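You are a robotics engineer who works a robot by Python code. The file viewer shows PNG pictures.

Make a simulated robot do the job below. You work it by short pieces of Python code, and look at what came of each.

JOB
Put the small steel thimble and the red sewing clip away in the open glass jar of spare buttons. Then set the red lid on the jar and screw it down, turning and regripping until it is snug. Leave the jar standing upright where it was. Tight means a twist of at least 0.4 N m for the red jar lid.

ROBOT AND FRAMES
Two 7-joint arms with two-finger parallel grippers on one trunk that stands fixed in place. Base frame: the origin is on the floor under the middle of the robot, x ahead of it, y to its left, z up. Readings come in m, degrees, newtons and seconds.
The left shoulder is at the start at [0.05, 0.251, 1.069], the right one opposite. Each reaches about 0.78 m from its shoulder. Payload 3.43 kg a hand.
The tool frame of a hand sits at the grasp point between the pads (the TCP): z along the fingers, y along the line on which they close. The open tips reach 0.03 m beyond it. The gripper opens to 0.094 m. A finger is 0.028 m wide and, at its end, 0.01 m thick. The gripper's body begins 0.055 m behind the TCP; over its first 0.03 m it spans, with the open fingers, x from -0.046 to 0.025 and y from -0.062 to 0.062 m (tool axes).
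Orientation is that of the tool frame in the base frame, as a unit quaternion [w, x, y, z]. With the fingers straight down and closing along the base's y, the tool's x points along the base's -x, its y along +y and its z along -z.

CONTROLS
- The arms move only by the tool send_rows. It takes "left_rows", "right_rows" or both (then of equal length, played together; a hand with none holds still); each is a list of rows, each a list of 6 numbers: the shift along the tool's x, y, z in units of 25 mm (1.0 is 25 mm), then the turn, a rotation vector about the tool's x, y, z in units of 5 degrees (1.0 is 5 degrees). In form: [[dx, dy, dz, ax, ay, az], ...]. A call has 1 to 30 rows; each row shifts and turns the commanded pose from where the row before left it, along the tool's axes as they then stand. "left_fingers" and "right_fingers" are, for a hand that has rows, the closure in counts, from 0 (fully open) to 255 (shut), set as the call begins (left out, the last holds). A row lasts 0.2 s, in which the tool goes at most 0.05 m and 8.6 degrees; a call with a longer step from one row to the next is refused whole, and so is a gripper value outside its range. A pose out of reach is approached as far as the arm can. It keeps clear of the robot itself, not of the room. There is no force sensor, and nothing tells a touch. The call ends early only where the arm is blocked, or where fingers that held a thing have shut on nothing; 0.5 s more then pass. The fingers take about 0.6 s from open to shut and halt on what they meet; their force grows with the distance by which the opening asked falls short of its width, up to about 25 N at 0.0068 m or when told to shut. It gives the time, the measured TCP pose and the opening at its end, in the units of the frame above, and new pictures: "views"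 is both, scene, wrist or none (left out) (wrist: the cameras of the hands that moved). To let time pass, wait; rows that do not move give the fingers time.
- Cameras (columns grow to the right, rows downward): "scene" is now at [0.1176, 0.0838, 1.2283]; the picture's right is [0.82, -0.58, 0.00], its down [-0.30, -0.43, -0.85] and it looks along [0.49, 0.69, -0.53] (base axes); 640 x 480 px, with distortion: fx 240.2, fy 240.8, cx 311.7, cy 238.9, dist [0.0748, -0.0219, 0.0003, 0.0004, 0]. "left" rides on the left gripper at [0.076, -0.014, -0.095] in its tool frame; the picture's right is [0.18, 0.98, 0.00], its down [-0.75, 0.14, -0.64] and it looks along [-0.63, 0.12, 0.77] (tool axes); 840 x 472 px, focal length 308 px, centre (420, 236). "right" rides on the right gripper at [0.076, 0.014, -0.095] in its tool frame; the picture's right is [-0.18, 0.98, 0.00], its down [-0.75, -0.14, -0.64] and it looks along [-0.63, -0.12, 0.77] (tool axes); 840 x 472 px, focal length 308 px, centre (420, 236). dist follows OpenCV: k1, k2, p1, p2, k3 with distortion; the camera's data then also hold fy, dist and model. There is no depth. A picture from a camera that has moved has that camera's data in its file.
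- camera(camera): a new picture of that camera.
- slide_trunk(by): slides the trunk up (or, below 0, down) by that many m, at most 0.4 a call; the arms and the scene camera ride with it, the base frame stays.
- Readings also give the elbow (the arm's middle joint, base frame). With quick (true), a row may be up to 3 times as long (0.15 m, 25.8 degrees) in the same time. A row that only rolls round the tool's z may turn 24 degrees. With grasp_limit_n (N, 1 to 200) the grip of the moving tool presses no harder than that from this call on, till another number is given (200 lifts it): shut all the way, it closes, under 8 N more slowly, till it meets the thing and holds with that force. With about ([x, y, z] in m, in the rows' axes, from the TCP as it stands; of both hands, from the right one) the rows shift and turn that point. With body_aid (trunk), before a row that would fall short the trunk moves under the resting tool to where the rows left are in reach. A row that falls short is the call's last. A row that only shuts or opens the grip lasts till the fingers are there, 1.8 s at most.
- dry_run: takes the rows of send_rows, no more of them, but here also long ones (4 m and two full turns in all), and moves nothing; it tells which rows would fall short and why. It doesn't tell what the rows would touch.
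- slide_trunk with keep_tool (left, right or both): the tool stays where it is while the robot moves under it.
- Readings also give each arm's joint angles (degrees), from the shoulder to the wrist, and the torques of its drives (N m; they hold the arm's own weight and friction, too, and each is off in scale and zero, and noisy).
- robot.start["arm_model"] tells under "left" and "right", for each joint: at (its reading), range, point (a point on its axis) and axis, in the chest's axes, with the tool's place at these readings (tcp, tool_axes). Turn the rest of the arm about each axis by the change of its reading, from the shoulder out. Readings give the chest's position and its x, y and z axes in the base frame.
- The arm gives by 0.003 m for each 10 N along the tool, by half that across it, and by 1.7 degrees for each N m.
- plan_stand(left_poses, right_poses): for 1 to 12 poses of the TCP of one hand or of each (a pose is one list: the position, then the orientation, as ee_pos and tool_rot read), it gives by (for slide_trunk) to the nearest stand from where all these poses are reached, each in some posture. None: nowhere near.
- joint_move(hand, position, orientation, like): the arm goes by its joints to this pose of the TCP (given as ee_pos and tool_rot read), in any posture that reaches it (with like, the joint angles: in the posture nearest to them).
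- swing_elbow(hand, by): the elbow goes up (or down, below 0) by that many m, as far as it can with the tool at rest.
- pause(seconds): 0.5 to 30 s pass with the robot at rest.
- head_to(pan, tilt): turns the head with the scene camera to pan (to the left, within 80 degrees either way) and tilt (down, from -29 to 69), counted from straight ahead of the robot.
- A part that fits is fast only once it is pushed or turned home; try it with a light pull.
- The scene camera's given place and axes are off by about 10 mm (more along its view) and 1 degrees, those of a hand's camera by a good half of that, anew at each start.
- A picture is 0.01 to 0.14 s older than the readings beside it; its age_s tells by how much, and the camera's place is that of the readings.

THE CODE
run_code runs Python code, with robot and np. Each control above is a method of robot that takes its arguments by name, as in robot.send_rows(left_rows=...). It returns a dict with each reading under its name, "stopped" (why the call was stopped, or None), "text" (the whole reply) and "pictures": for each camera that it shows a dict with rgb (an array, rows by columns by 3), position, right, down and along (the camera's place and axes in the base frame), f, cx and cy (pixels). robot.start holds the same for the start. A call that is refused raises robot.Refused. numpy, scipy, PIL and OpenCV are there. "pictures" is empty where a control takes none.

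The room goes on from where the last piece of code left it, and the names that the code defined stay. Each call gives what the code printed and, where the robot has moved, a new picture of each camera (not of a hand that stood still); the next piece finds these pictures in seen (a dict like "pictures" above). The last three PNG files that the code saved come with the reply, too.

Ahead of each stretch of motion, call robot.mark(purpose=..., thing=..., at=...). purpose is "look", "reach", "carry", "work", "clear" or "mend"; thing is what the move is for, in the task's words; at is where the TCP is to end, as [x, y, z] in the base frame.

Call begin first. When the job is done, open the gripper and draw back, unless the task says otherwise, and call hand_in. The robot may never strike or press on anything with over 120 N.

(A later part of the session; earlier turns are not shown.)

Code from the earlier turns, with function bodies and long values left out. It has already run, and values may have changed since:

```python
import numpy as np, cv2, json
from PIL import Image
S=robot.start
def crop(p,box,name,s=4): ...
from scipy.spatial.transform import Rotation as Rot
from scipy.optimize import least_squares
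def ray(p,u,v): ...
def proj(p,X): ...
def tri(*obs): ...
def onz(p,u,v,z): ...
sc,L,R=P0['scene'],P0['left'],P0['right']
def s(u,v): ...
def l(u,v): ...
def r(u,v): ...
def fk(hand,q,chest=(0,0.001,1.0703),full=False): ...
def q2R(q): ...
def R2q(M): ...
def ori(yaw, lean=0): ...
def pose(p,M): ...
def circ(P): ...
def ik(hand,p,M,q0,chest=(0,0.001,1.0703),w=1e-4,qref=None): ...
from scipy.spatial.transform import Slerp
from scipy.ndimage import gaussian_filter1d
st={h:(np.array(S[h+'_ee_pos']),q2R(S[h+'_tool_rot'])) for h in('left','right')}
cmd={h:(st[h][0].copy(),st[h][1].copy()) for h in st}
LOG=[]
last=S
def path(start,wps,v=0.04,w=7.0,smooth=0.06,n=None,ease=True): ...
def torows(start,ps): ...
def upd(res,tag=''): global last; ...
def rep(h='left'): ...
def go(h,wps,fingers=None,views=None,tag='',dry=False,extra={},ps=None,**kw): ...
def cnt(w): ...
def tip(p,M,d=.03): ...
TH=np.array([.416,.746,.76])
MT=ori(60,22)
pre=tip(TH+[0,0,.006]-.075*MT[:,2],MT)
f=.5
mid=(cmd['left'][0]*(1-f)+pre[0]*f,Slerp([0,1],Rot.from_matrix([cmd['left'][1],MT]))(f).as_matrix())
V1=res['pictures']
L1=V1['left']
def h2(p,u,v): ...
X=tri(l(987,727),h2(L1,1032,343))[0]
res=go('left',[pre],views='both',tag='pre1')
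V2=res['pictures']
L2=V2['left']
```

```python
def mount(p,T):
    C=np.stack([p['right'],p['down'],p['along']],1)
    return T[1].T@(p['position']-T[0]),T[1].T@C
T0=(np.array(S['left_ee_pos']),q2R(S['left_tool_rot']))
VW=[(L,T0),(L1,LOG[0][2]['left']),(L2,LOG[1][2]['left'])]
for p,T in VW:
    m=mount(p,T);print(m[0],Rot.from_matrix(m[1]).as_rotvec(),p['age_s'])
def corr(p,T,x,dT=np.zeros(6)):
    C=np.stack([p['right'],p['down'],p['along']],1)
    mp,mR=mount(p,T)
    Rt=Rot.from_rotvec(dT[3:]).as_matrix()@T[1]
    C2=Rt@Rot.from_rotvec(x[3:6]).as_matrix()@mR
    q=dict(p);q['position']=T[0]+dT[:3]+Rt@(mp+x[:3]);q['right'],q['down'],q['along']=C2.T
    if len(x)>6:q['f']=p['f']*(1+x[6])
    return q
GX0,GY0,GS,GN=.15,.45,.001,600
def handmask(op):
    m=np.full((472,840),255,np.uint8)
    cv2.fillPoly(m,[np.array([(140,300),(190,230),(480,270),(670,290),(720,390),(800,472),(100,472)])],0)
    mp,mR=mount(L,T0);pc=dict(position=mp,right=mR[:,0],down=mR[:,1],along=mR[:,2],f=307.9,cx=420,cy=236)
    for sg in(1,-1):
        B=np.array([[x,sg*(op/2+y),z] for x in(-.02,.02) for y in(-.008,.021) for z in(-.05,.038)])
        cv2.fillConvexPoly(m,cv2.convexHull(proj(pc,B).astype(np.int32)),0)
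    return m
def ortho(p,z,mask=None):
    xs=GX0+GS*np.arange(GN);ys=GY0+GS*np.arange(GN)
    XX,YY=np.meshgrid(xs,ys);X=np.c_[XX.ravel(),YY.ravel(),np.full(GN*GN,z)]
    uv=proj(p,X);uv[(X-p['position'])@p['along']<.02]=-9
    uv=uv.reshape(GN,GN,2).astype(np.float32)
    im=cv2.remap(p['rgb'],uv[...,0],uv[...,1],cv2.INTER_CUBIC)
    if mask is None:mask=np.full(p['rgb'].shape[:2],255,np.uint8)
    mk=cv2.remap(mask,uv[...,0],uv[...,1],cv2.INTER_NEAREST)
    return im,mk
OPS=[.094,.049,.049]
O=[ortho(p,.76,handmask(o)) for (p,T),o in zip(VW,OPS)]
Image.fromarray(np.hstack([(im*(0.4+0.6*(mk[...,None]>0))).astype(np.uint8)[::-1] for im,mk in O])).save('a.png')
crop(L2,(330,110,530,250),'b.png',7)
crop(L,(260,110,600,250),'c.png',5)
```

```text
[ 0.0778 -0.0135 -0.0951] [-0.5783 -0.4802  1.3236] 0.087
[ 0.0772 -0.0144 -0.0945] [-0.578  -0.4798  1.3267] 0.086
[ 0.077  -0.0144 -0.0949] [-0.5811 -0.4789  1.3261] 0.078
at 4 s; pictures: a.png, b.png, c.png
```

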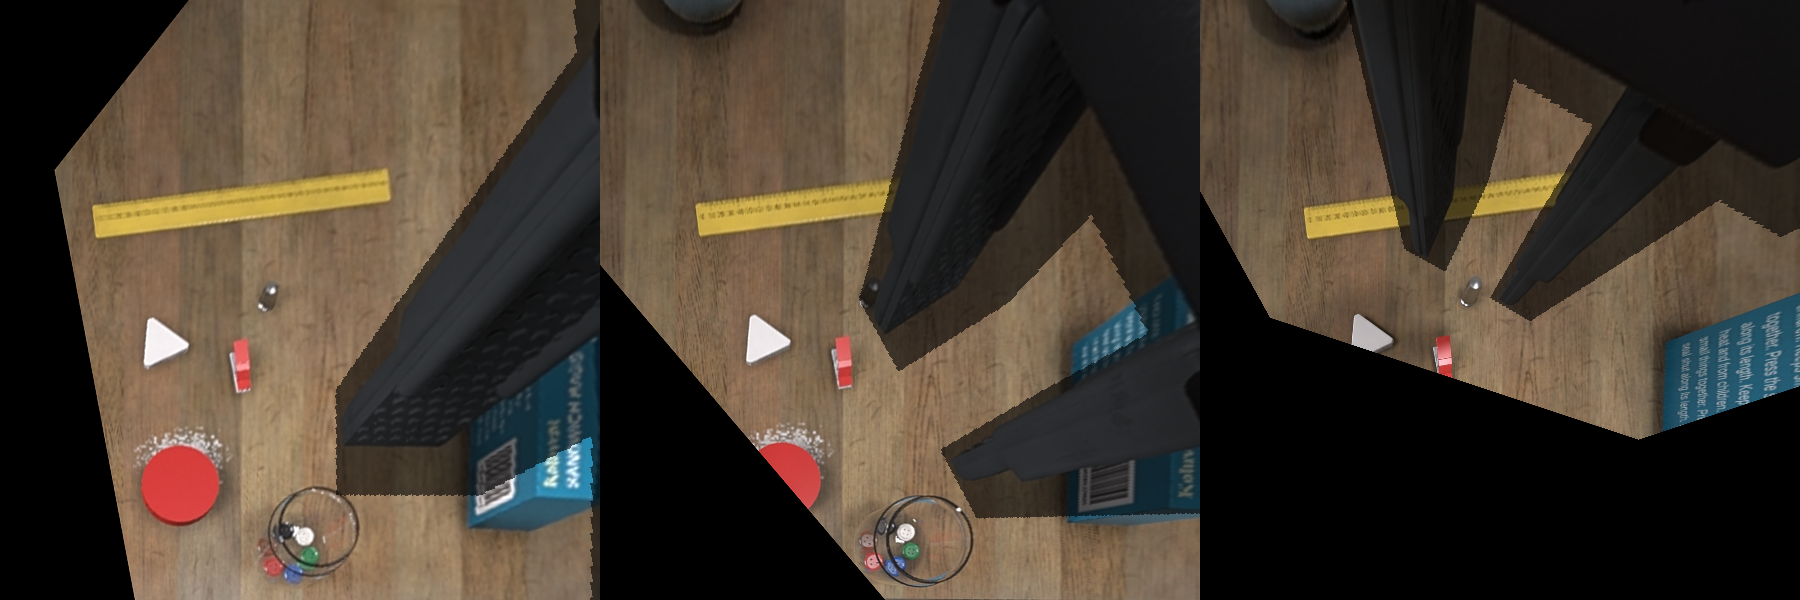

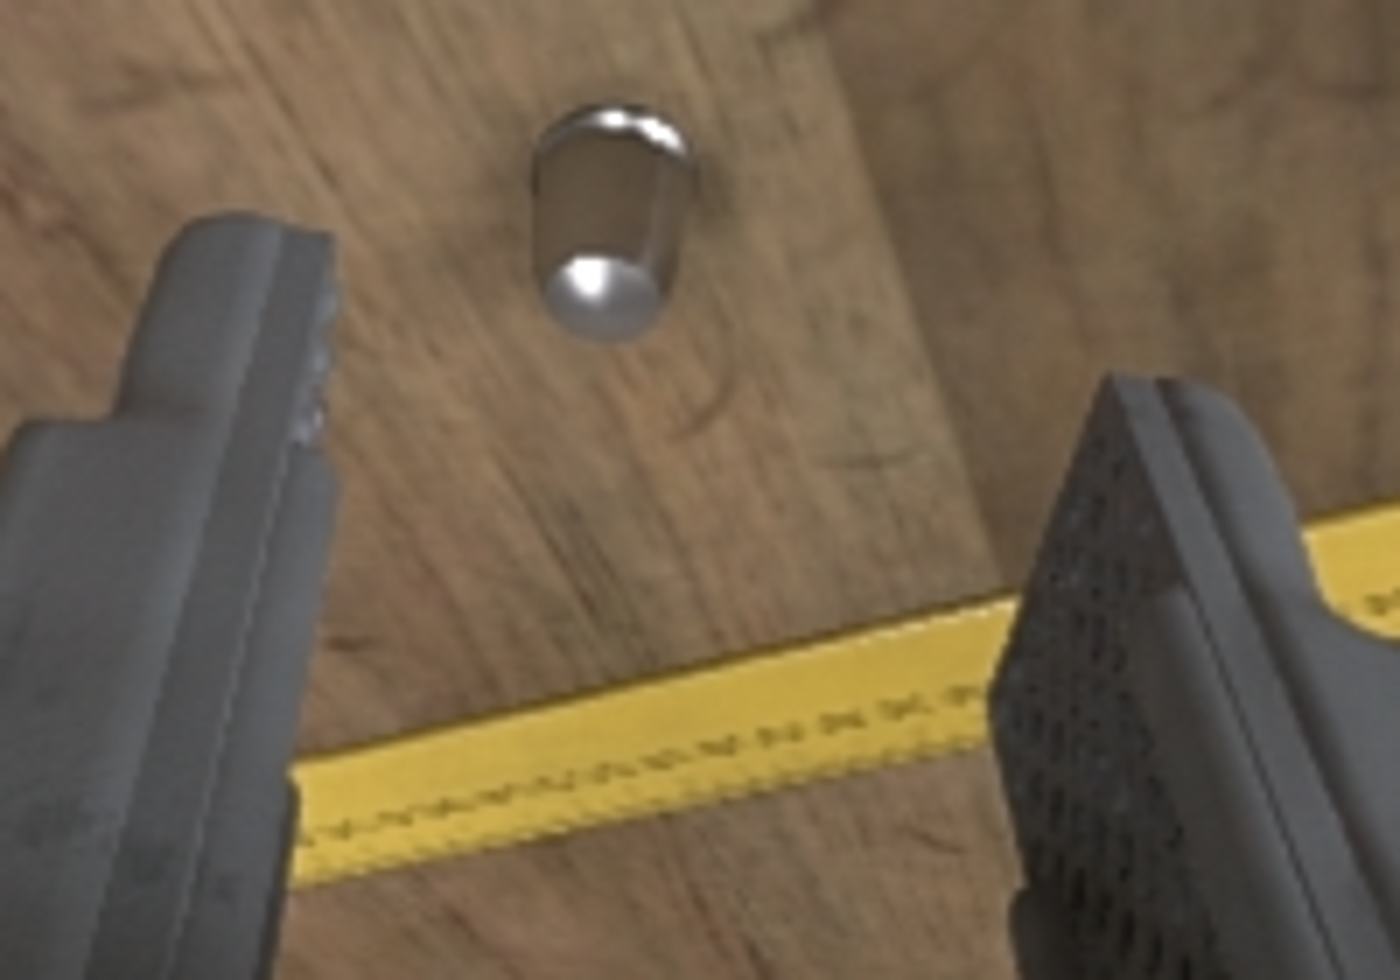

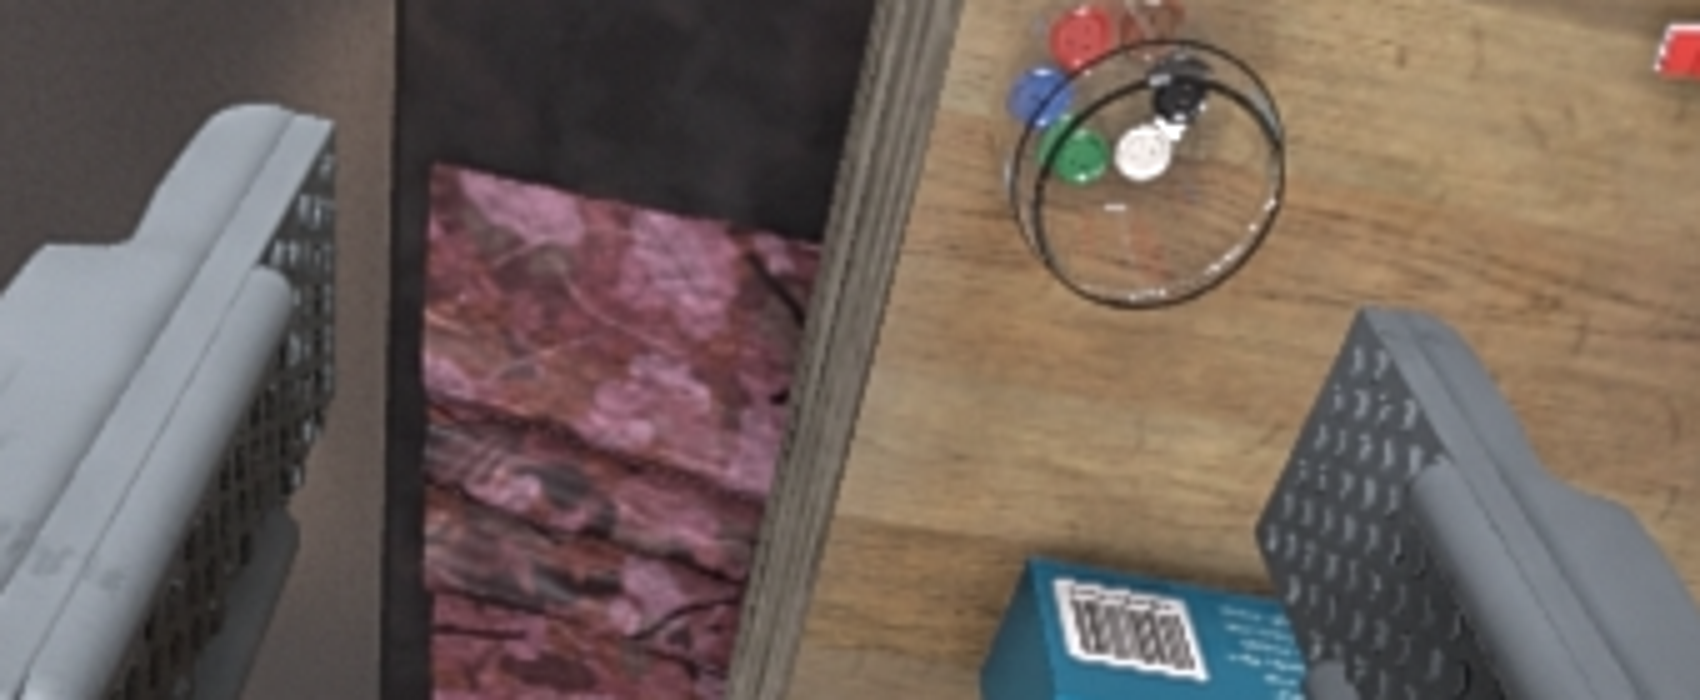

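```python
def hp(im):
    g=cv2.cvtColor(im,cv2.COLOR_RGB2GRAY).astype(np.float32)
    return (cv2.GaussianBlur(g,(0,0),1.0)-cv2.GaussianBlur(g,(0,0),5))/(cv2.GaussianBlur(g,(0,0),8)+10)
def woodmask(im,mk):
    hsv=cv2.cvtColor(cv2.GaussianBlur(im,(0,0),1),cv2.COLOR_RGB2HSV)
    ok=(hsv[...,0]>5)&(hsv[...,0]<24)&(hsv[...,1]>35)&(hsv[...,1]<150)&(mk>0)
    return cv2.erode(ok.astype(np.uint8),np.ones((9,9)))
def matches(pa,pb,ma,mb,z,H=16,Sr=14,th=.7):
    (ia,ka),(ib,kb)=ortho(pa,z,ma),ortho(pb,z,mb);ga,gb=hp(ia),hp(ib);wa,wb=woodmask(ia,ka),woodmask(ib,kb);out=[]
    for y in range(H+Sr,GN-H-Sr,14):
        for x in range(H+Sr,GN-H-Sr,14):
            if np.hypot(GX0+GS*x-.45,GY0+GS*y-.51)<.08:continue
            if wa[y-H:y+H+1,x-H:x+H+1].mean()<.98 or wb[y-H:y+H+1,x-H:x+H+1].mean()<.98:continue
            c=cv2.matchTemplate(gb[y-H-Sr:y+H+Sr+1,x-H-Sr:x+H+Sr+1],ga[y-H:y+H+1,x-H:x+H+1],cv2.TM_CCOEFF_NORMED)
            j,i=np.unravel_index(c.argmax(),c.shape)
            if c[j,i]<th or min(i,j)<1 or max(i,j)>2*Sr-1:continue
            cx_=2*c[j,i]-c[j,i-1]-c[j,i+1];cy_=2*c[j,i]-c[j-1,i]-c[j+1,i]
            if min(cx_,cy_)<.02:continue
            dx=i-Sr+.5*(c[j,i+1]-c[j,i-1])/cx_;dy=j-Sr+.5*(c[j+1,i]-c[j-1,i])/cy_
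            out.append(np.r_[proj(pa,[GX0+GS*x,GY0+GS*y,z])[0],proj(pb,[GX0+GS*(x+dx),GY0+GS*(y+dy),z])[0]])
    return np.array(out)
def onzN(p,uv,z):
    d=np.outer((uv[:,0]-p['cx'])/p['f'],p['right'])+np.outer((uv[:,1]-p['cy'])/p['f'],p['down'])+p['along']
    return p['position']+d*((z-p['position'][2])/d[:,2])[:,None]
MM={}
for a,b in((0,1),(0,2),(1,2)):
    MM[a,b]=matches(VW[a][0],VW[b][0],handmask(OPS[a]),handmask(OPS[b]),.76);print(a,b,len(MM[a,b]))
FT=[(.0942,1,-1,260+333/5,110+121/5),(.0942,1,1,260+1364/5,110+309/5),(.0942,-1,1,260+1257/5,110+530/5),(.0493,1,-1,330+332/7,110+233/7),(.0493,1,1,330+1112/7,110+373/7),(.0493,-1,1,330+990/7,110+700/7)]
def toolcam(x):
    ms=[mount(p,T) for p,T in VW];mp=np.mean([m[0] for m in ms],0);mR=Rot.from_matrix([m[1] for m in ms]).mean().as_matrix()
    C=Rot.from_rotvec(x[3:6]).as_matrix()@mR
    return dict(position=mp+x[:3],right=C[:,0],down=C[:,1],along=C[:,2],f=307.9,cx=420,cy=236)
def bundle(useF=True):
    def f(v):
        x=v[:6];z=v[6];hw=v[7];tz=v[8];do=v[9];D=v[10:].reshape(-1,6)
        cs=[corr(p,T,x,d) for (p,T),d in zip(VW,D)];r_=[]
        for (a,b),m in MM.items():
            if len(m)==0:continue
            e=(proj(cs[a],onzN(cs[b],m[:,2:],z))-m[:,:2]).ravel()/.4
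            r_.append(np.sign(e)*np.sqrt(np.log1p(e*e)))
        tc=toolcam(x)
        if useF:
            for op,sx,sy,u,v_ in FT:r_.append((proj(tc,[sx*hw,sy*(op/2+do),tz])[0]-[u-.5,v_-.5])/.7)
        r_+=[x[:3]/.004,x[3:]/.008,(D[:,:3]/.0005).ravel(),(D[:,3:]/.0015).ravel(),[(hw-.012)/.003,(tz-.03)/.0007,do/.001]]
        return np.concatenate(r_)
    v0=np.r_[np.zeros(6),.76,.012,.03,0,np.zeros(6*len(VW))]
    r_=least_squares(f,v0,x_scale=.001);sd=np.sqrt(np.diag(np.linalg.inv(r_.jac.T@r_.jac)))
    print('cost',r_.cost,len(r_.fun));print(r_.x[:10]);print(sd[:10]);print(r_.x[10:].reshape(-1,6))
    return r_.x
bundle(False);B=bundle()
```

```text
0 1 220
0 2 69
1 2 158
cost 50.72827898880607 921
[-0.0019 -0.0027  0.0013 -0.0106 -0.0068 -0.0075  0.7428  0.012   0.03   -0.    ]
[0.0016 0.0017 0.0038 0.0019 0.0015 0.0049 0.0039 0.003  0.0007 0.001 ]
[[ 0.0001  0.0001 -0.      0.0022 -0.0018 -0.0006]
 [-0.0002 -0.0002 -0.0001 -0.0017 -0.0016 -0.001 ]
 [ 0.0001  0.0002  0.0001 -0.0018  0.0011  0.0016]]
cost 55.04444112657473 933
[-0.0041 -0.0056 -0.0068 -0.0113 -0.0073 -0.0089  0.7511  0.0135  0.0302  0.0013]
[0.0006 0.0003 0.0012 0.0014 0.0014 0.0025 0.0013 0.0002 0.0007 0.0003]
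[[ 0.0001  0.0002  0.      0.0023 -0.0018 -0.0005]
 [-0.0002 -0.0003 -0.0001 -0.0017 -0.0015 -0.001 ]
 [ 0.0001  0.0001  0.     -0.0019  0.0011  0.0015]]
at 4 s; pictures: none, as the robot has not moved
```

```python
XC=B[:6];ZT=B[6];CS=[corr(p,T,XC,d) for (p,T),d in zip(VW,B[10:].reshape(-1,6))]
c0,c1,c2=CS
def b7(u,v):return (c2,330+u/7-.5,110+v/7-.5)
print('thimble base',circ([onz(*b7(u,v),ZT+.001) for u,v in[(531,185),(548,128),(612,101),(675,124),(699,175)]]))
cb=circ([onz(*b7(u,v),ZT+.001) for u,v in[(531,185),(548,128),(612,101),(675,124),(699,175)]])[0]
for hh in(.016,.018,.02,.022,.024):print(hh,circ([onz(*b7(u,v),ZT+hh) for u,v in[(545,295),(605,256),(665,295),(607,342)]]))
print('clip base',[onz(c0,*l(u,v)[1:],ZT+.002) for u,v in[(768,575),(899,575),(754,620)]],[onz(*h2(c1,u,v),ZT+.002) for u,v in[(977,224),(1029,255),(962,245)]],onz(*h2(c2,896,102),ZT+.002))
for hh in(.016,.02,.024):print('clip top',[onz(*h2(c2,u,v),ZT+hh) for u,v in[(895,139),(854,159)]])
print('rim',tri((c0,*l(259,742)[1:]),h2(c1,650,163)))
print('ruler',np.linalg.norm(onz(c0,763,28,ZT+.001)-onz(c0,643.5,214,ZT+.001)))
crop(L1,(260,0,400,140),'a.png',8)
crop(L1,(470,100,530,160),'b.png',14)
```

```text
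thimble base (array([0.4276, 0.766 ]), np.float64(0.0187), np.float64(0.0002))
0.016 (array([0.4289, 0.7696]), np.float64(0.0129), np.float64(0.0))
0.018 (array([0.428 , 0.7677]), np.float64(0.0128), np.float64(0.0))
0.02 (array([0.4272, 0.7657]), np.float64(0.0126), np.float64(0.0))
0.022 (array([0.4263, 0.7638]), np.float64(0.0124), np.float64(0.0))
0.024 (array([0.4255, 0.7618]), np.float64(0.0123), np.float64(0.0))
clip base [array([0.3966, 0.6695, 0.7531]), array([0.3888, 0.7104, 0.7531]), array([0.4104, 0.673 , 0.7531])] [array([0.397 , 0.67  , 0.7531]), array([0.3892, 0.7102, 0.7531]), array([0.4115, 0.6737, 0.7531])] [0.3895 0.7111 0.7531]
clip top [array([0.3899, 0.7129, 0.7671]), array([0.4027, 0.7154, 0.7671])]
clip top [array([0.3892, 0.7104, 0.7711]), array([0.4017, 0.7128, 0.7711])]
clip top [array([0.3884, 0.7079, 0.7751]), array([0.4006, 0.7102, 0.7751])]
rim (array([0.447 , 0.5027, 0.8327]), [np.float64(0.0011), np.float64(0.0011)])
ruler 0.31029054851228266
at 4 s; pictures: a.png, b.png
```

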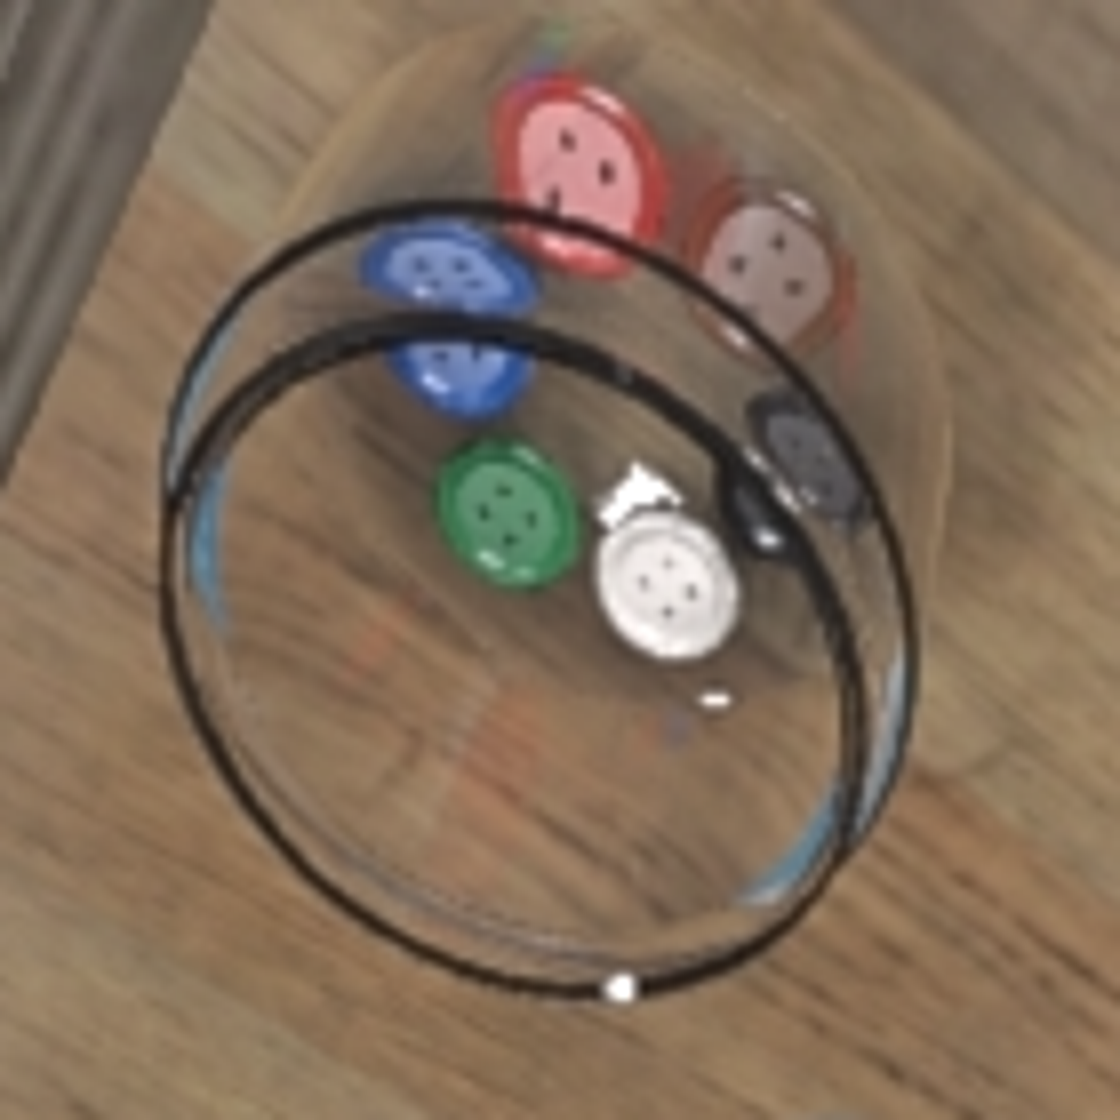

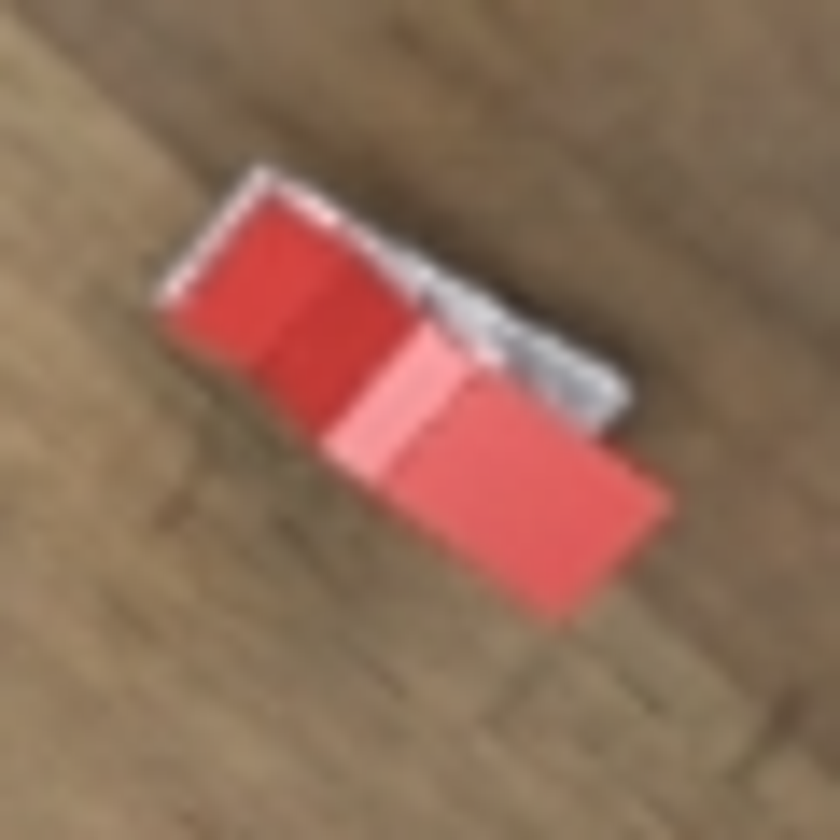

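```python
TH=np.array([.4275,.766,ZT])
def hd(yaw):return np.array([np.cos(np.radians(yaw)),np.sin(np.radians(yaw)),0])
def gp(X,yaw,lean,clear=.003,out=.006):
    M=ori(yaw,lean);return tip(X+hd(yaw)*out+[0,0,clear+.0135*np.sin(np.radians(lean))],M)
for lean in(22,25,28,31):
    g=gp(TH,58,lean);print(lean,g[0]);go('left',[(g[0]-.025*g[1][:,2],g[1]),g],dry=True,v=.02)
def j8(u,v):return (260+u/8-.5,v/8-.5)
rim1=[j8(*x) for x in[(430,311),(270,370),(160,570),(215,785),(390,950),(590,1003),(780,940),(866,730),(810,545),(640,365)]]
rim0=[l(*x)[1:] for x in[(280,624),(384,720),(340,820),(240,860),(135,760),(185,655)]]
def fitring(obs,x0):
    def f(v):
        return np.concatenate([(np.linalg.norm(onzN(c,np.array(uv),v[2])[:,:2]-v[:2],axis=1)-v[3])*308/np.linalg.norm(c['position']-v[:3]) for c,uv in obs])
    r_=least_squares(f,x0);return r_.x,r_.fun.std().round(2)
print(fitring([(c0,rim0),(c1,rim1)],[.44,.5,.83,.034]))
sh1=[j8(*x) for x in[(180,400),(290,250),(440,199),(620,235),(800,390),(905,580),(915,700)]]
for z in(.805,.81,.815,.82):print(z,circ(onzN(c1,np.array(sh1),z)))
```

```text
22 [0.4247 0.7616 0.787 ]
6 left hand would fall short: row 5, 6 (row 5: joint 1 at its end (1 is at the shoulder); short by 0.016 m and 0.0 degrees; another posture of the arm reaches the last pose; with body_aid the robot looks for a place from which the rows are in reach)
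25 [0.424  0.7603 0.787 ]
6 left hand would fall short: row 5, 6 (row 5: joint 1 at its end (1 is at the shoulder); short by 0.006 m and 0.0 degrees; another posture of the arm reaches the last pose; with body_aid the robot looks for a place from which the rows are in reach)
28 [0.4232 0.7591 0.7869]
6 left hand would fall short: row 6 (row 6: joint 1 at its end (1 is at the shoulder); short by 0.007 m and 0.0 degrees; another posture of the arm reaches the last pose; with body_aid the robot looks for a place from which the rows are in reach)
31 [0.4225 0.758  0.7868]
6 every row is in reach
(array([0.4512, 0.5048, 0.8301, 0.0356]), np.float64(0.38))
0.805 (array([0.4557, 0.5056]), np.float64(0.0807), np.float64(0.0005))
0.81 (array([0.4531, 0.5052]), np.float64(0.0793), np.float64(0.0005))
0.815 (array([0.4505, 0.5047]), np.float64(0.0779), np.float64(0.0005))
0.82 (array([0.448 , 0.5042]), np.float64(0.0764), np.float64(0.0005))
at 4 s; pictures: scene
```

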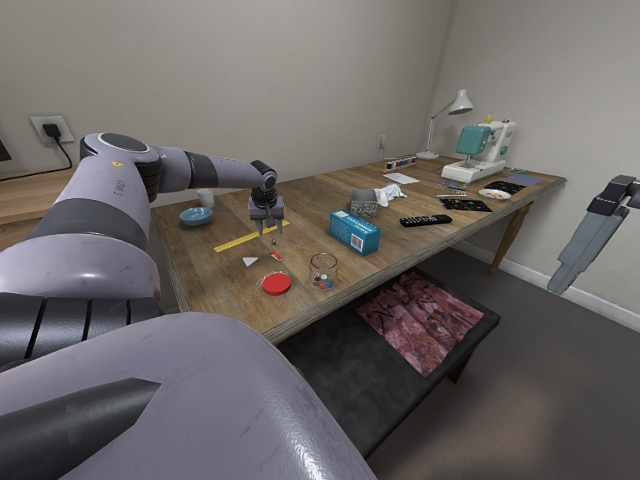

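```python
g=gp(TH,58,26)
robot.mark(purpose='reach',thing='small steel thimble',at=[float(x) for x in g[0]])
res=robot.slide_trunk(by=-.1,keep_tool='left');upd(res,'trunk');rep();print(res['text'])
cmd['right']=(st['right'][0].copy(),cmd['right'][1])
for lean in(22,25,28):
    g=gp(TH,58,lean);print(lean,g[0]);go('left',[(g[0]-.025*g[1][:,2],g[1]),g],dry=True,v=.02)
```

```text
left t 5.8 stop None pos [0.3928 0.7109 0.8627] err mm [-3.5 -1.  -0.7] rot err [ 0.08 -0.06  0.12] open 0.0493
  q [-17.0, 104.9, 10.1, 67.8, 90.9, -72.3, 43.7] tau [7.44, 15.71, 4.64, -1.96, -0.23, 0.29, 0.06] chest [0.0008, 0.0001, 0.9705] elbow [0.0934, 0.5359, 1.0404]
clock: 5.8
left_ee_pos: [0.3928, 0.7109, 0.8627]
left_tool_rot: [0.166, -0.492, 0.85, 0.096]
left_opening: 0.0493
left_joint angles: [-17.0, 104.9, 10.1, 67.8, 90.9, -72.3, 43.7]
left_joint torques: [7.44, 15.71, 4.64, -1.96, -0.23, 0.29, 0.06]
left_elbow: [0.0934, 0.5359, 1.0404]
right_ee_pos: [0.3998, 0.0519, 0.9962]
right_tool_rot: [0.0, 0.001, 1.0, -0.001]
right_opening: 0.0942
right_joint angles: [109.4, -5.7, -71.3, 66.6, -77.8, 112.3, -102.1]
right_joint torques: [12.9, 2.48, 6.0, -0.83, -0.09, -0.07, -0.04]
right_elbow: [0.3259, -0.2035, 1.0726]
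trunk travel left (down, up): [-0.185, 0.247]
chest position: [0.0008, 0.0001, 0.9705]
chest axes: [[1.0, 0.0, 0.0001], [0.0, 1.0, 0.0], [-0.0001, 0.0, 1.0]]
head pan, tilt: [54.7, 31.7]
22 [0.4247 0.7616 0.787 ]
6 every row is in reach
25 [0.424  0.7603 0.787 ]
6 every row is in reach
28 [0.4232 0.7591 0.7869]
6 every row is in reach
at 6 s; pictures: scene, right
```

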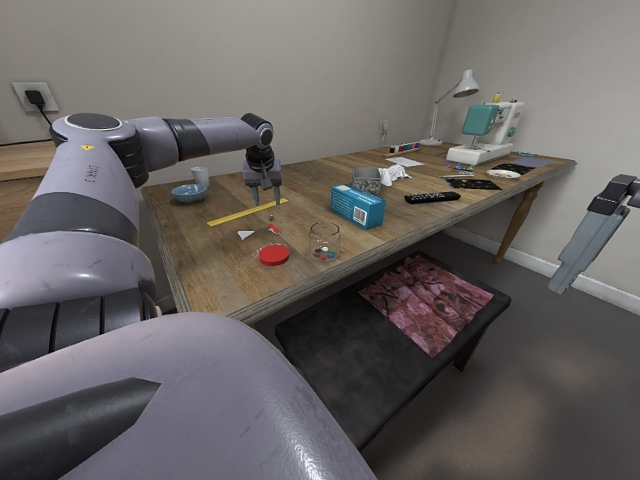

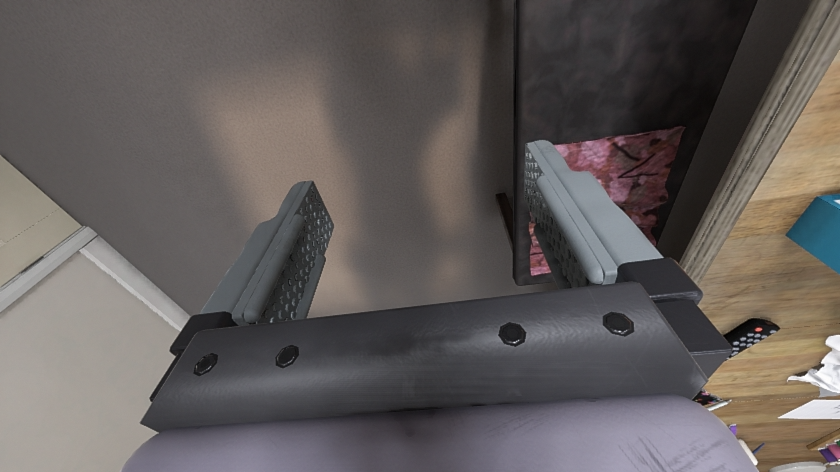

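```python
SC2=seen['scene']
cmd['left']=(st['left'][0].copy(),cmd['left'][1])
g=gp(TH,59,25,clear=.004)
robot.mark(purpose='reach',thing='small steel thimble',at=[float(x) for x in g[0]])
res=go('left',[(g[0]-.025*g[1][:,2],g[1]),g],v=.02,views='both',tag='atThimble')
L3=res['pictures']['left'];crop(L3,(330,110,530,250),'b.png',7)
```

```text
left t 7.5 stop None pos [0.4261 0.7592 0.7872] err mm [ 2.  -1.1 -0.8] rot err [0.   0.03 0.18] open 0.0493
  q [-54.9, 111.9, 22.8, 47.2, 109.7, -53.2, 32.5] tau [10.43, 9.74, 2.88, -2.92, -0.23, 0.36, 0.08] chest [0.0008, 0.0001, 0.9705] elbow [0.1592, 0.5223, 1.0213]
at 7 s; pictures: scene, left, b.png
```

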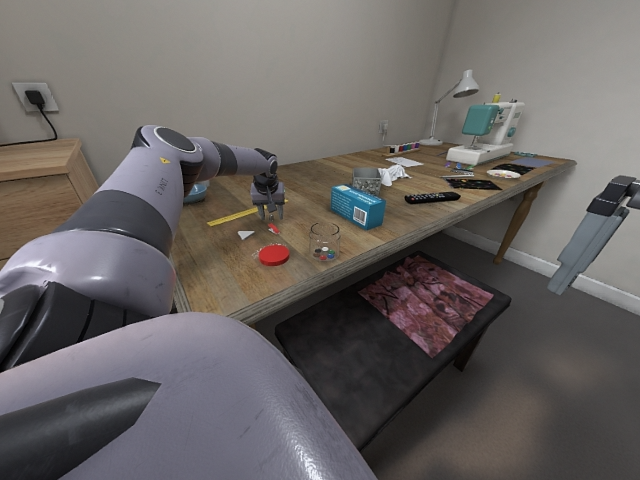

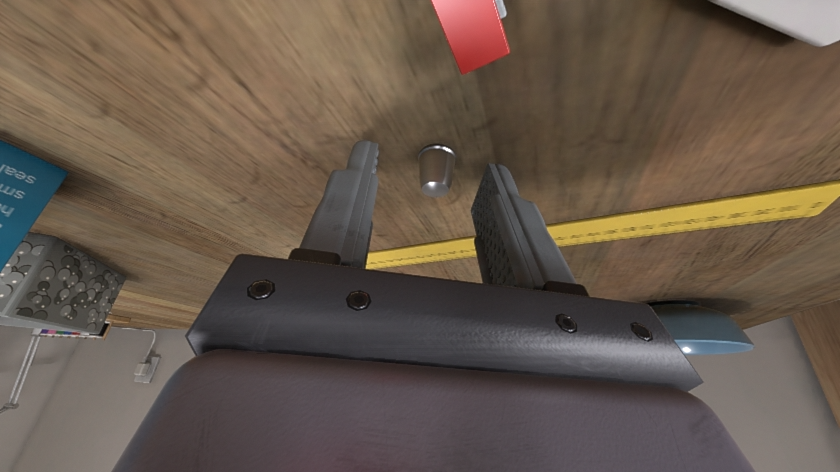

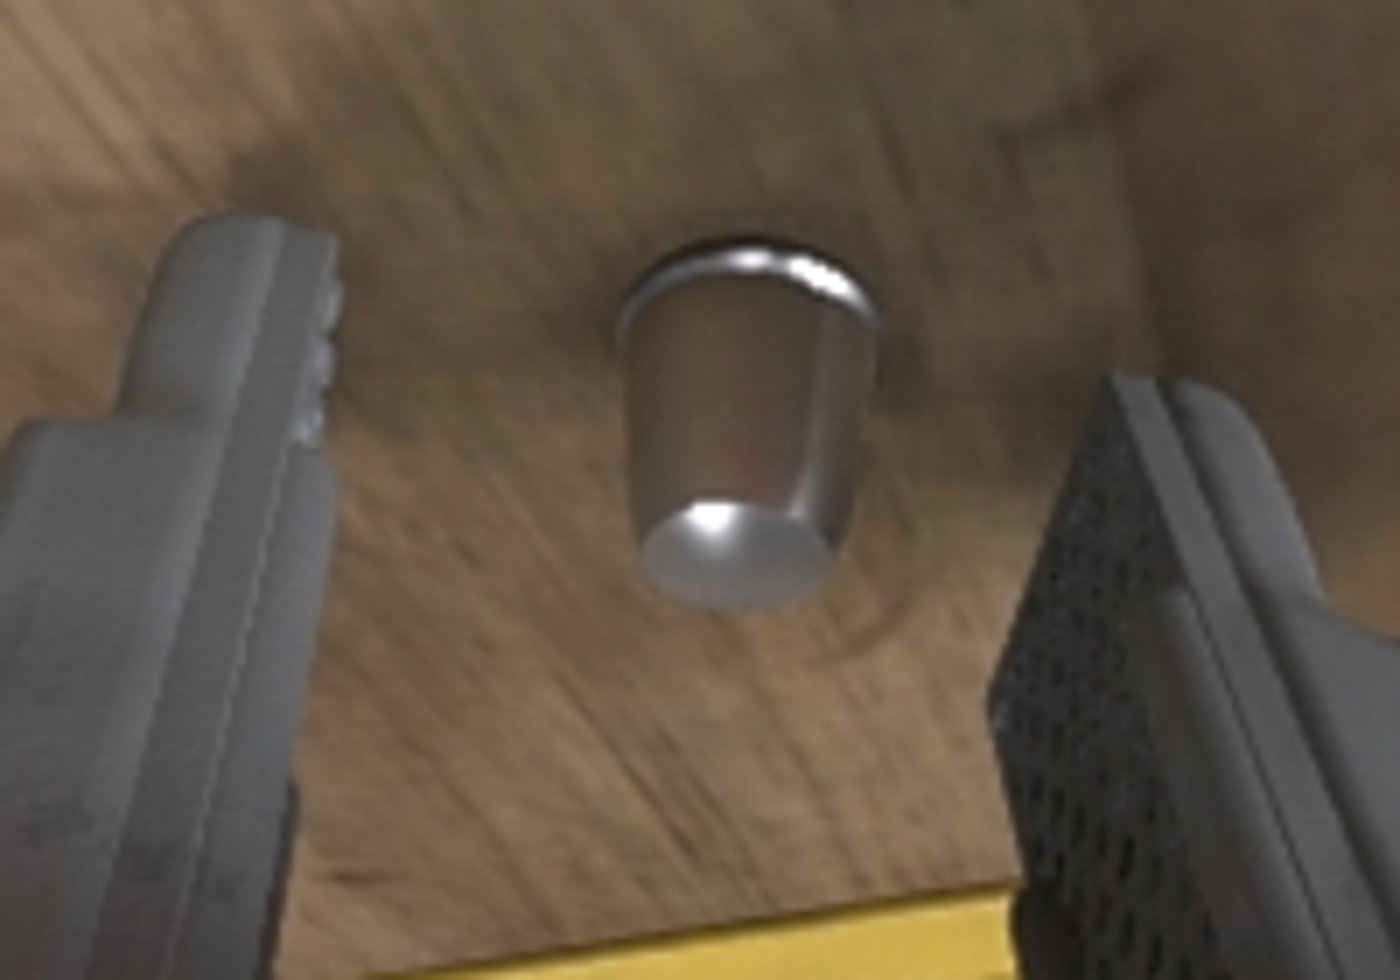

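```python
def addview(p,T,op,mask=None):
    global B,XC,ZT,CS
    VW.append((p,T));OPS.append(op);n=len(VW)-1;cn=corr(p,T,XC)
    while len(MASKS)<n:MASKS.append(handmask(OPS[len(MASKS)]))
    MASKS.append(handmask(op) if mask is None else mask)
    for a in range(n):
        MM[a,n]=matches(CS[a],cn,MASKS[a],MASKS[n],ZT,Sr=6);print(a,n,len(MM[a,n]),end='; ')
    B=bundle();XC=B[:6];ZT=B[6];CS=[corr(p,T,XC,d) for (p,T),d in zip(VW,B[10:].reshape(-1,6))]
    return CS[-1]
MASKS=[]
c3=addview(L3,st['left'],.0493)
cb=circ([onz(c3,330+u/7-.5,110+v/7-.5,ZT+.001) for u,v in[(615,335),(660,262),(745,234),(835,260),(884,330)]]);print(cb)
p,M=st['left']
for hh in(0,.01,.02):print(M.T@(np.r_[cb[0],ZT+hh]-p))
print('low corner',(p+M@[.0135,0,.03])[2]-ZT)
```

```text
0 3 53; 1 3 116; 2 3 133; cost 92.43735004960324 1543
[-0.0039 -0.0052 -0.0067 -0.0107 -0.0069 -0.0076  0.7507  0.0135  0.0302  0.0013]
[0.0005 0.0003 0.0011 0.0011 0.001  0.0021 0.001  0.0002 0.0007 0.0003]
[[ 0.      0.0001  0.0001  0.0021 -0.002  -0.0006]
 [-0.0001 -0.0003 -0.0002 -0.0018 -0.0018 -0.001 ]
 [ 0.0004  0.0001 -0.0001 -0.0019  0.001   0.0016]
 [-0.0004  0.0001  0.0001 -0.0002  0.0006 -0.0001]]
(array([0.4278, 0.7659]), np.float64(0.0184), np.float64(0.0002))
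[0.0094 0.002  0.0359]
[0.0052 0.002  0.0268]
[0.0009 0.002  0.0178]
low corner 0.003607273692984414
at 7 s; pictures: none, as the robot has not moved
```

```python
p,M=cmd['left']
res=go('left',[(p+M@[0,.0015,0]+[0,0,-.001],M)],n=1,fingers=255,extra=dict(grasp_limit_n=10),views='wrist',tag='gripThimble')
crop(res['pictures']['left'],(330,110,530,250),'b.png',5)
```

```text
left t 8.6 stop None pos [0.4248 0.7621 0.7856] err mm [ 2.   1.1 -1.4] rot err [0.   0.03 0.18] open 0.0335
  q [-54.8, 111.6, 22.7, 47.3, 109.6, -53.1, 32.3] tau [10.06, 10.38, 2.97, -2.87, -0.16, 0.3, 0.05] chest [0.0008, 0.0001, 0.9705] elbow [0.1585, 0.525, 1.0217]
at 9 s; pictures: scene, left, b.png
```

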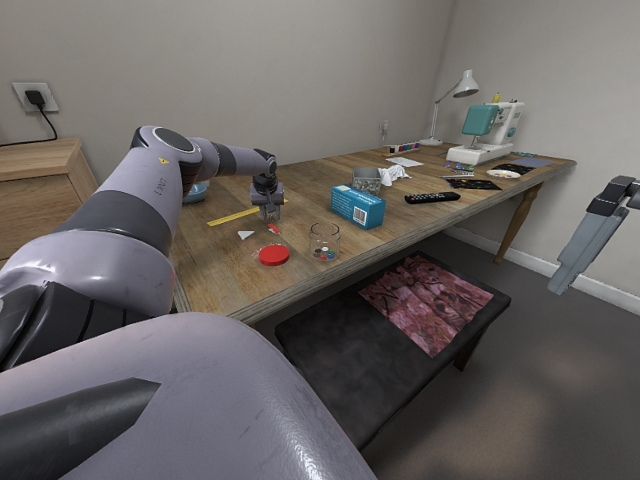

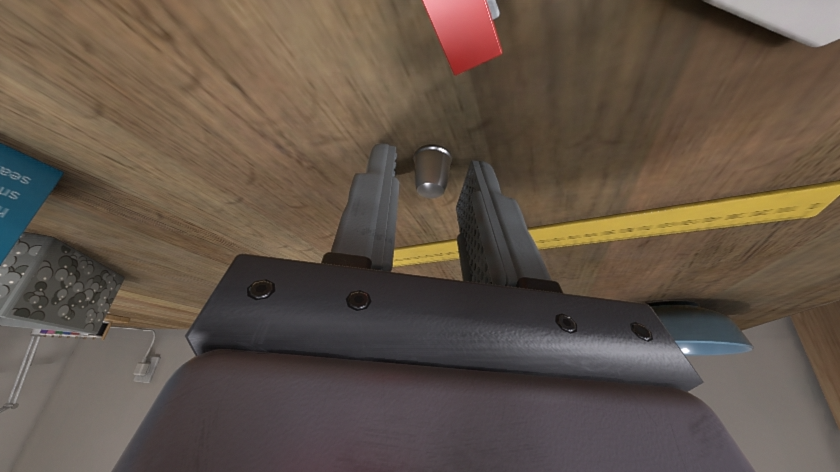

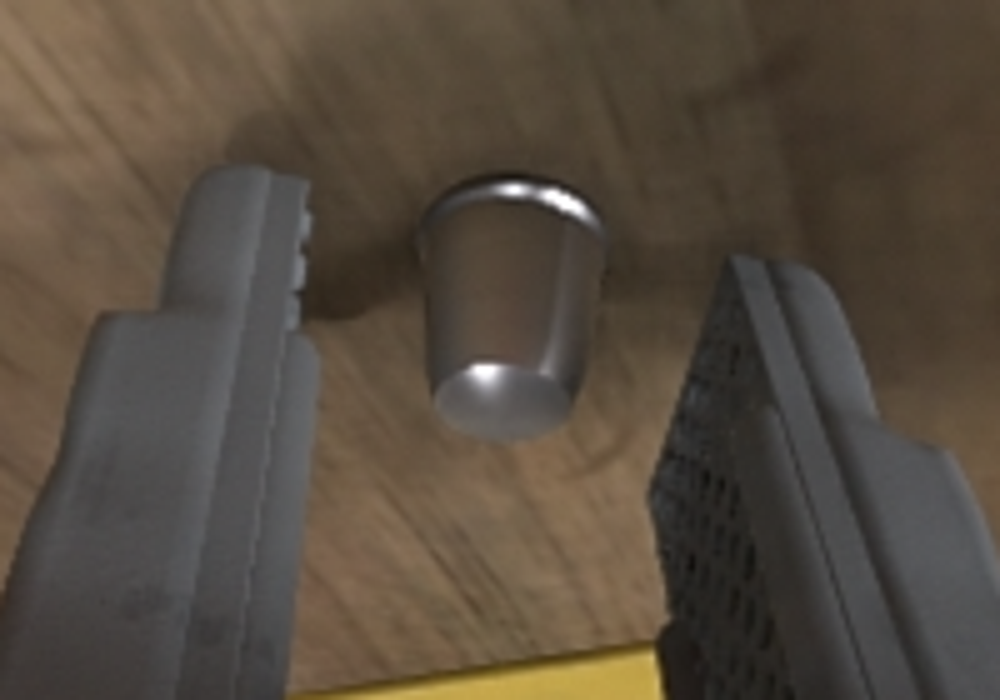

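```python
def grip(h,f,views=None,tag='grip',**ex):
    return go(h,None,ps=[cmd[h]],fingers=f,views=views,tag=tag,extra=ex)
res=grip('left',255,'wrist')
crop(res['pictures']['left'],(330,110,530,250),'b.png',5)
```

```text
left t 9.9 stop None pos [0.4248 0.7621 0.7858] err mm [ 2.   1.1 -1.2] rot err [0.   0.03 0.18] open 0.0154
  q [-54.7, 111.6, 22.7, 47.4, 109.6, -53.1, 32.3] tau [10.25, 9.98, 3.02, -3.0, -0.16, 0.3, 0.03] chest [0.0008, 0.0001, 0.9705] elbow [0.1585, 0.525, 1.0217]
at 10 s; pictures: scene, left, b.png
```

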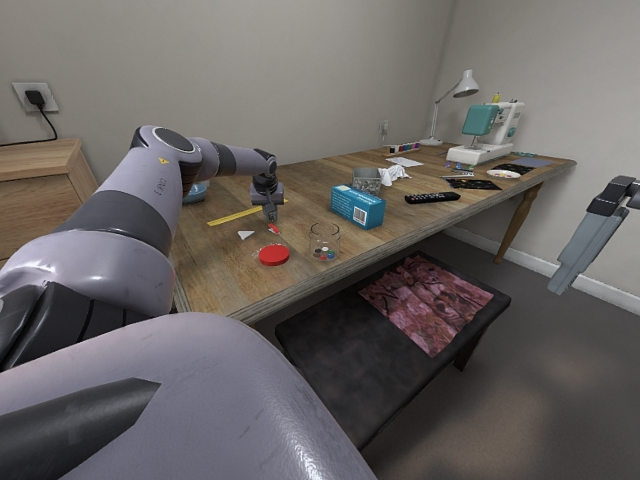

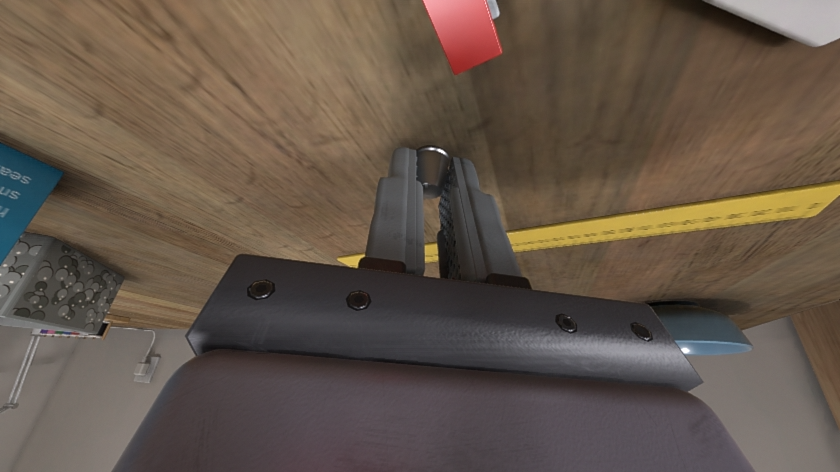

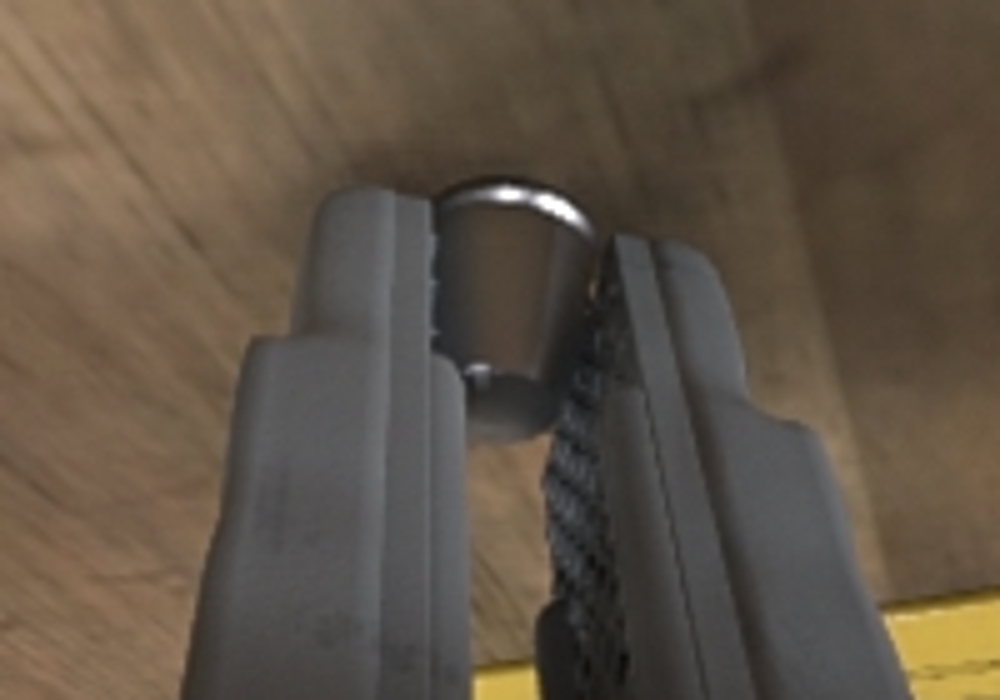

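```python
v,e=fitring([(CS[0],rim0),(CS[1],rim1)],[.44,.5,.83,.034]);print(v,e)
JAR=v[:3].copy()
p,M=cmd['left'];MJ=ori(65,0)
robot.mark(purpose='carry',thing='small steel thimble',at=[float(JAR[0]),float(JAR[1]),.825])
wps=[(p+[0,-.015,.06],ori(59,24)),([.44,.60,.90],ori(63,8)),([JAR[0],JAR[1],.892],MJ)]
go('left',wps,dry=True)
res=go('left',wps,v=.035,views='both',tag='overJar1')
L4=res['pictures']['left'];crop(L4,(300,30,560,260),'b.png',5)
```

```text
[0.451  0.5047 0.8298 0.0356] 0.38
9 every row is in reach
left t 12.1 stop stopped in row 9 (left hand): the held thing left the tool; the commanded pose is now the measured one pos [0.4518 0.5339 0.8943] err mm [ 0.8 29.2  2.3] rot err [ 2.49 -1.13 -0.58] open 0.0
  q [-34.9, 122.8, 24.7, 72.3, 117.3, -83.9, 62.4] tau [11.23, 10.08, 4.66, -2.64, 0.11, -0.08, 0.02] chest [0.0008, 0.0002, 0.9705] elbow [0.1614, 0.4972, 1.0978]
clock: 12.1
left_ee_pos: [0.4518, 0.5339, 0.8943]
left_tool_rot: [0.02, -0.533, 0.846, 0.013]
left_opening: 0.0
left_joint angles: [-34.9, 122.8, 24.7, 72.3, 117.3, -83.9, 62.4]
left_joint torques: [11.23, 10.08, 4.66, -2.64, 0.11, -0.08, 0.02]
left_elbow: [0.1614, 0.4972, 1.0978]
right_ee_pos: [0.4, 0.0519, 0.9957]
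right_tool_rot: [0.0, 0.001, 1.0, -0.001]
right_opening: 0.0942
right_joint angles: [109.4, -5.7, -71.4, 66.6, -77.8, 112.3, -102.1]
right_joint torques: [13.38, 2.31, 6.27, -0.72, -0.01, 0.02, -0.07]
right_elbow: [0.3247, -0.2024, 1.0736]
left joints allow a turn about the tool's z of: [230.0, -120.0]
trunk travel left (down, up): [-0.185, 0.246]
chest position: [0.0008, 0.0002, 0.9705]
chest axes: [[1.0, 0.0, 0.0], [0.0, 1.0, -0.0002], [0.0, 0.0002, 1.0]]
head pan, tilt: [54.8, 31.7]
stopped in row 9 (left hand): the held thing left the tool; the commanded pose is now the measured one
at 12 s; pictures: scene, left, b.png
```

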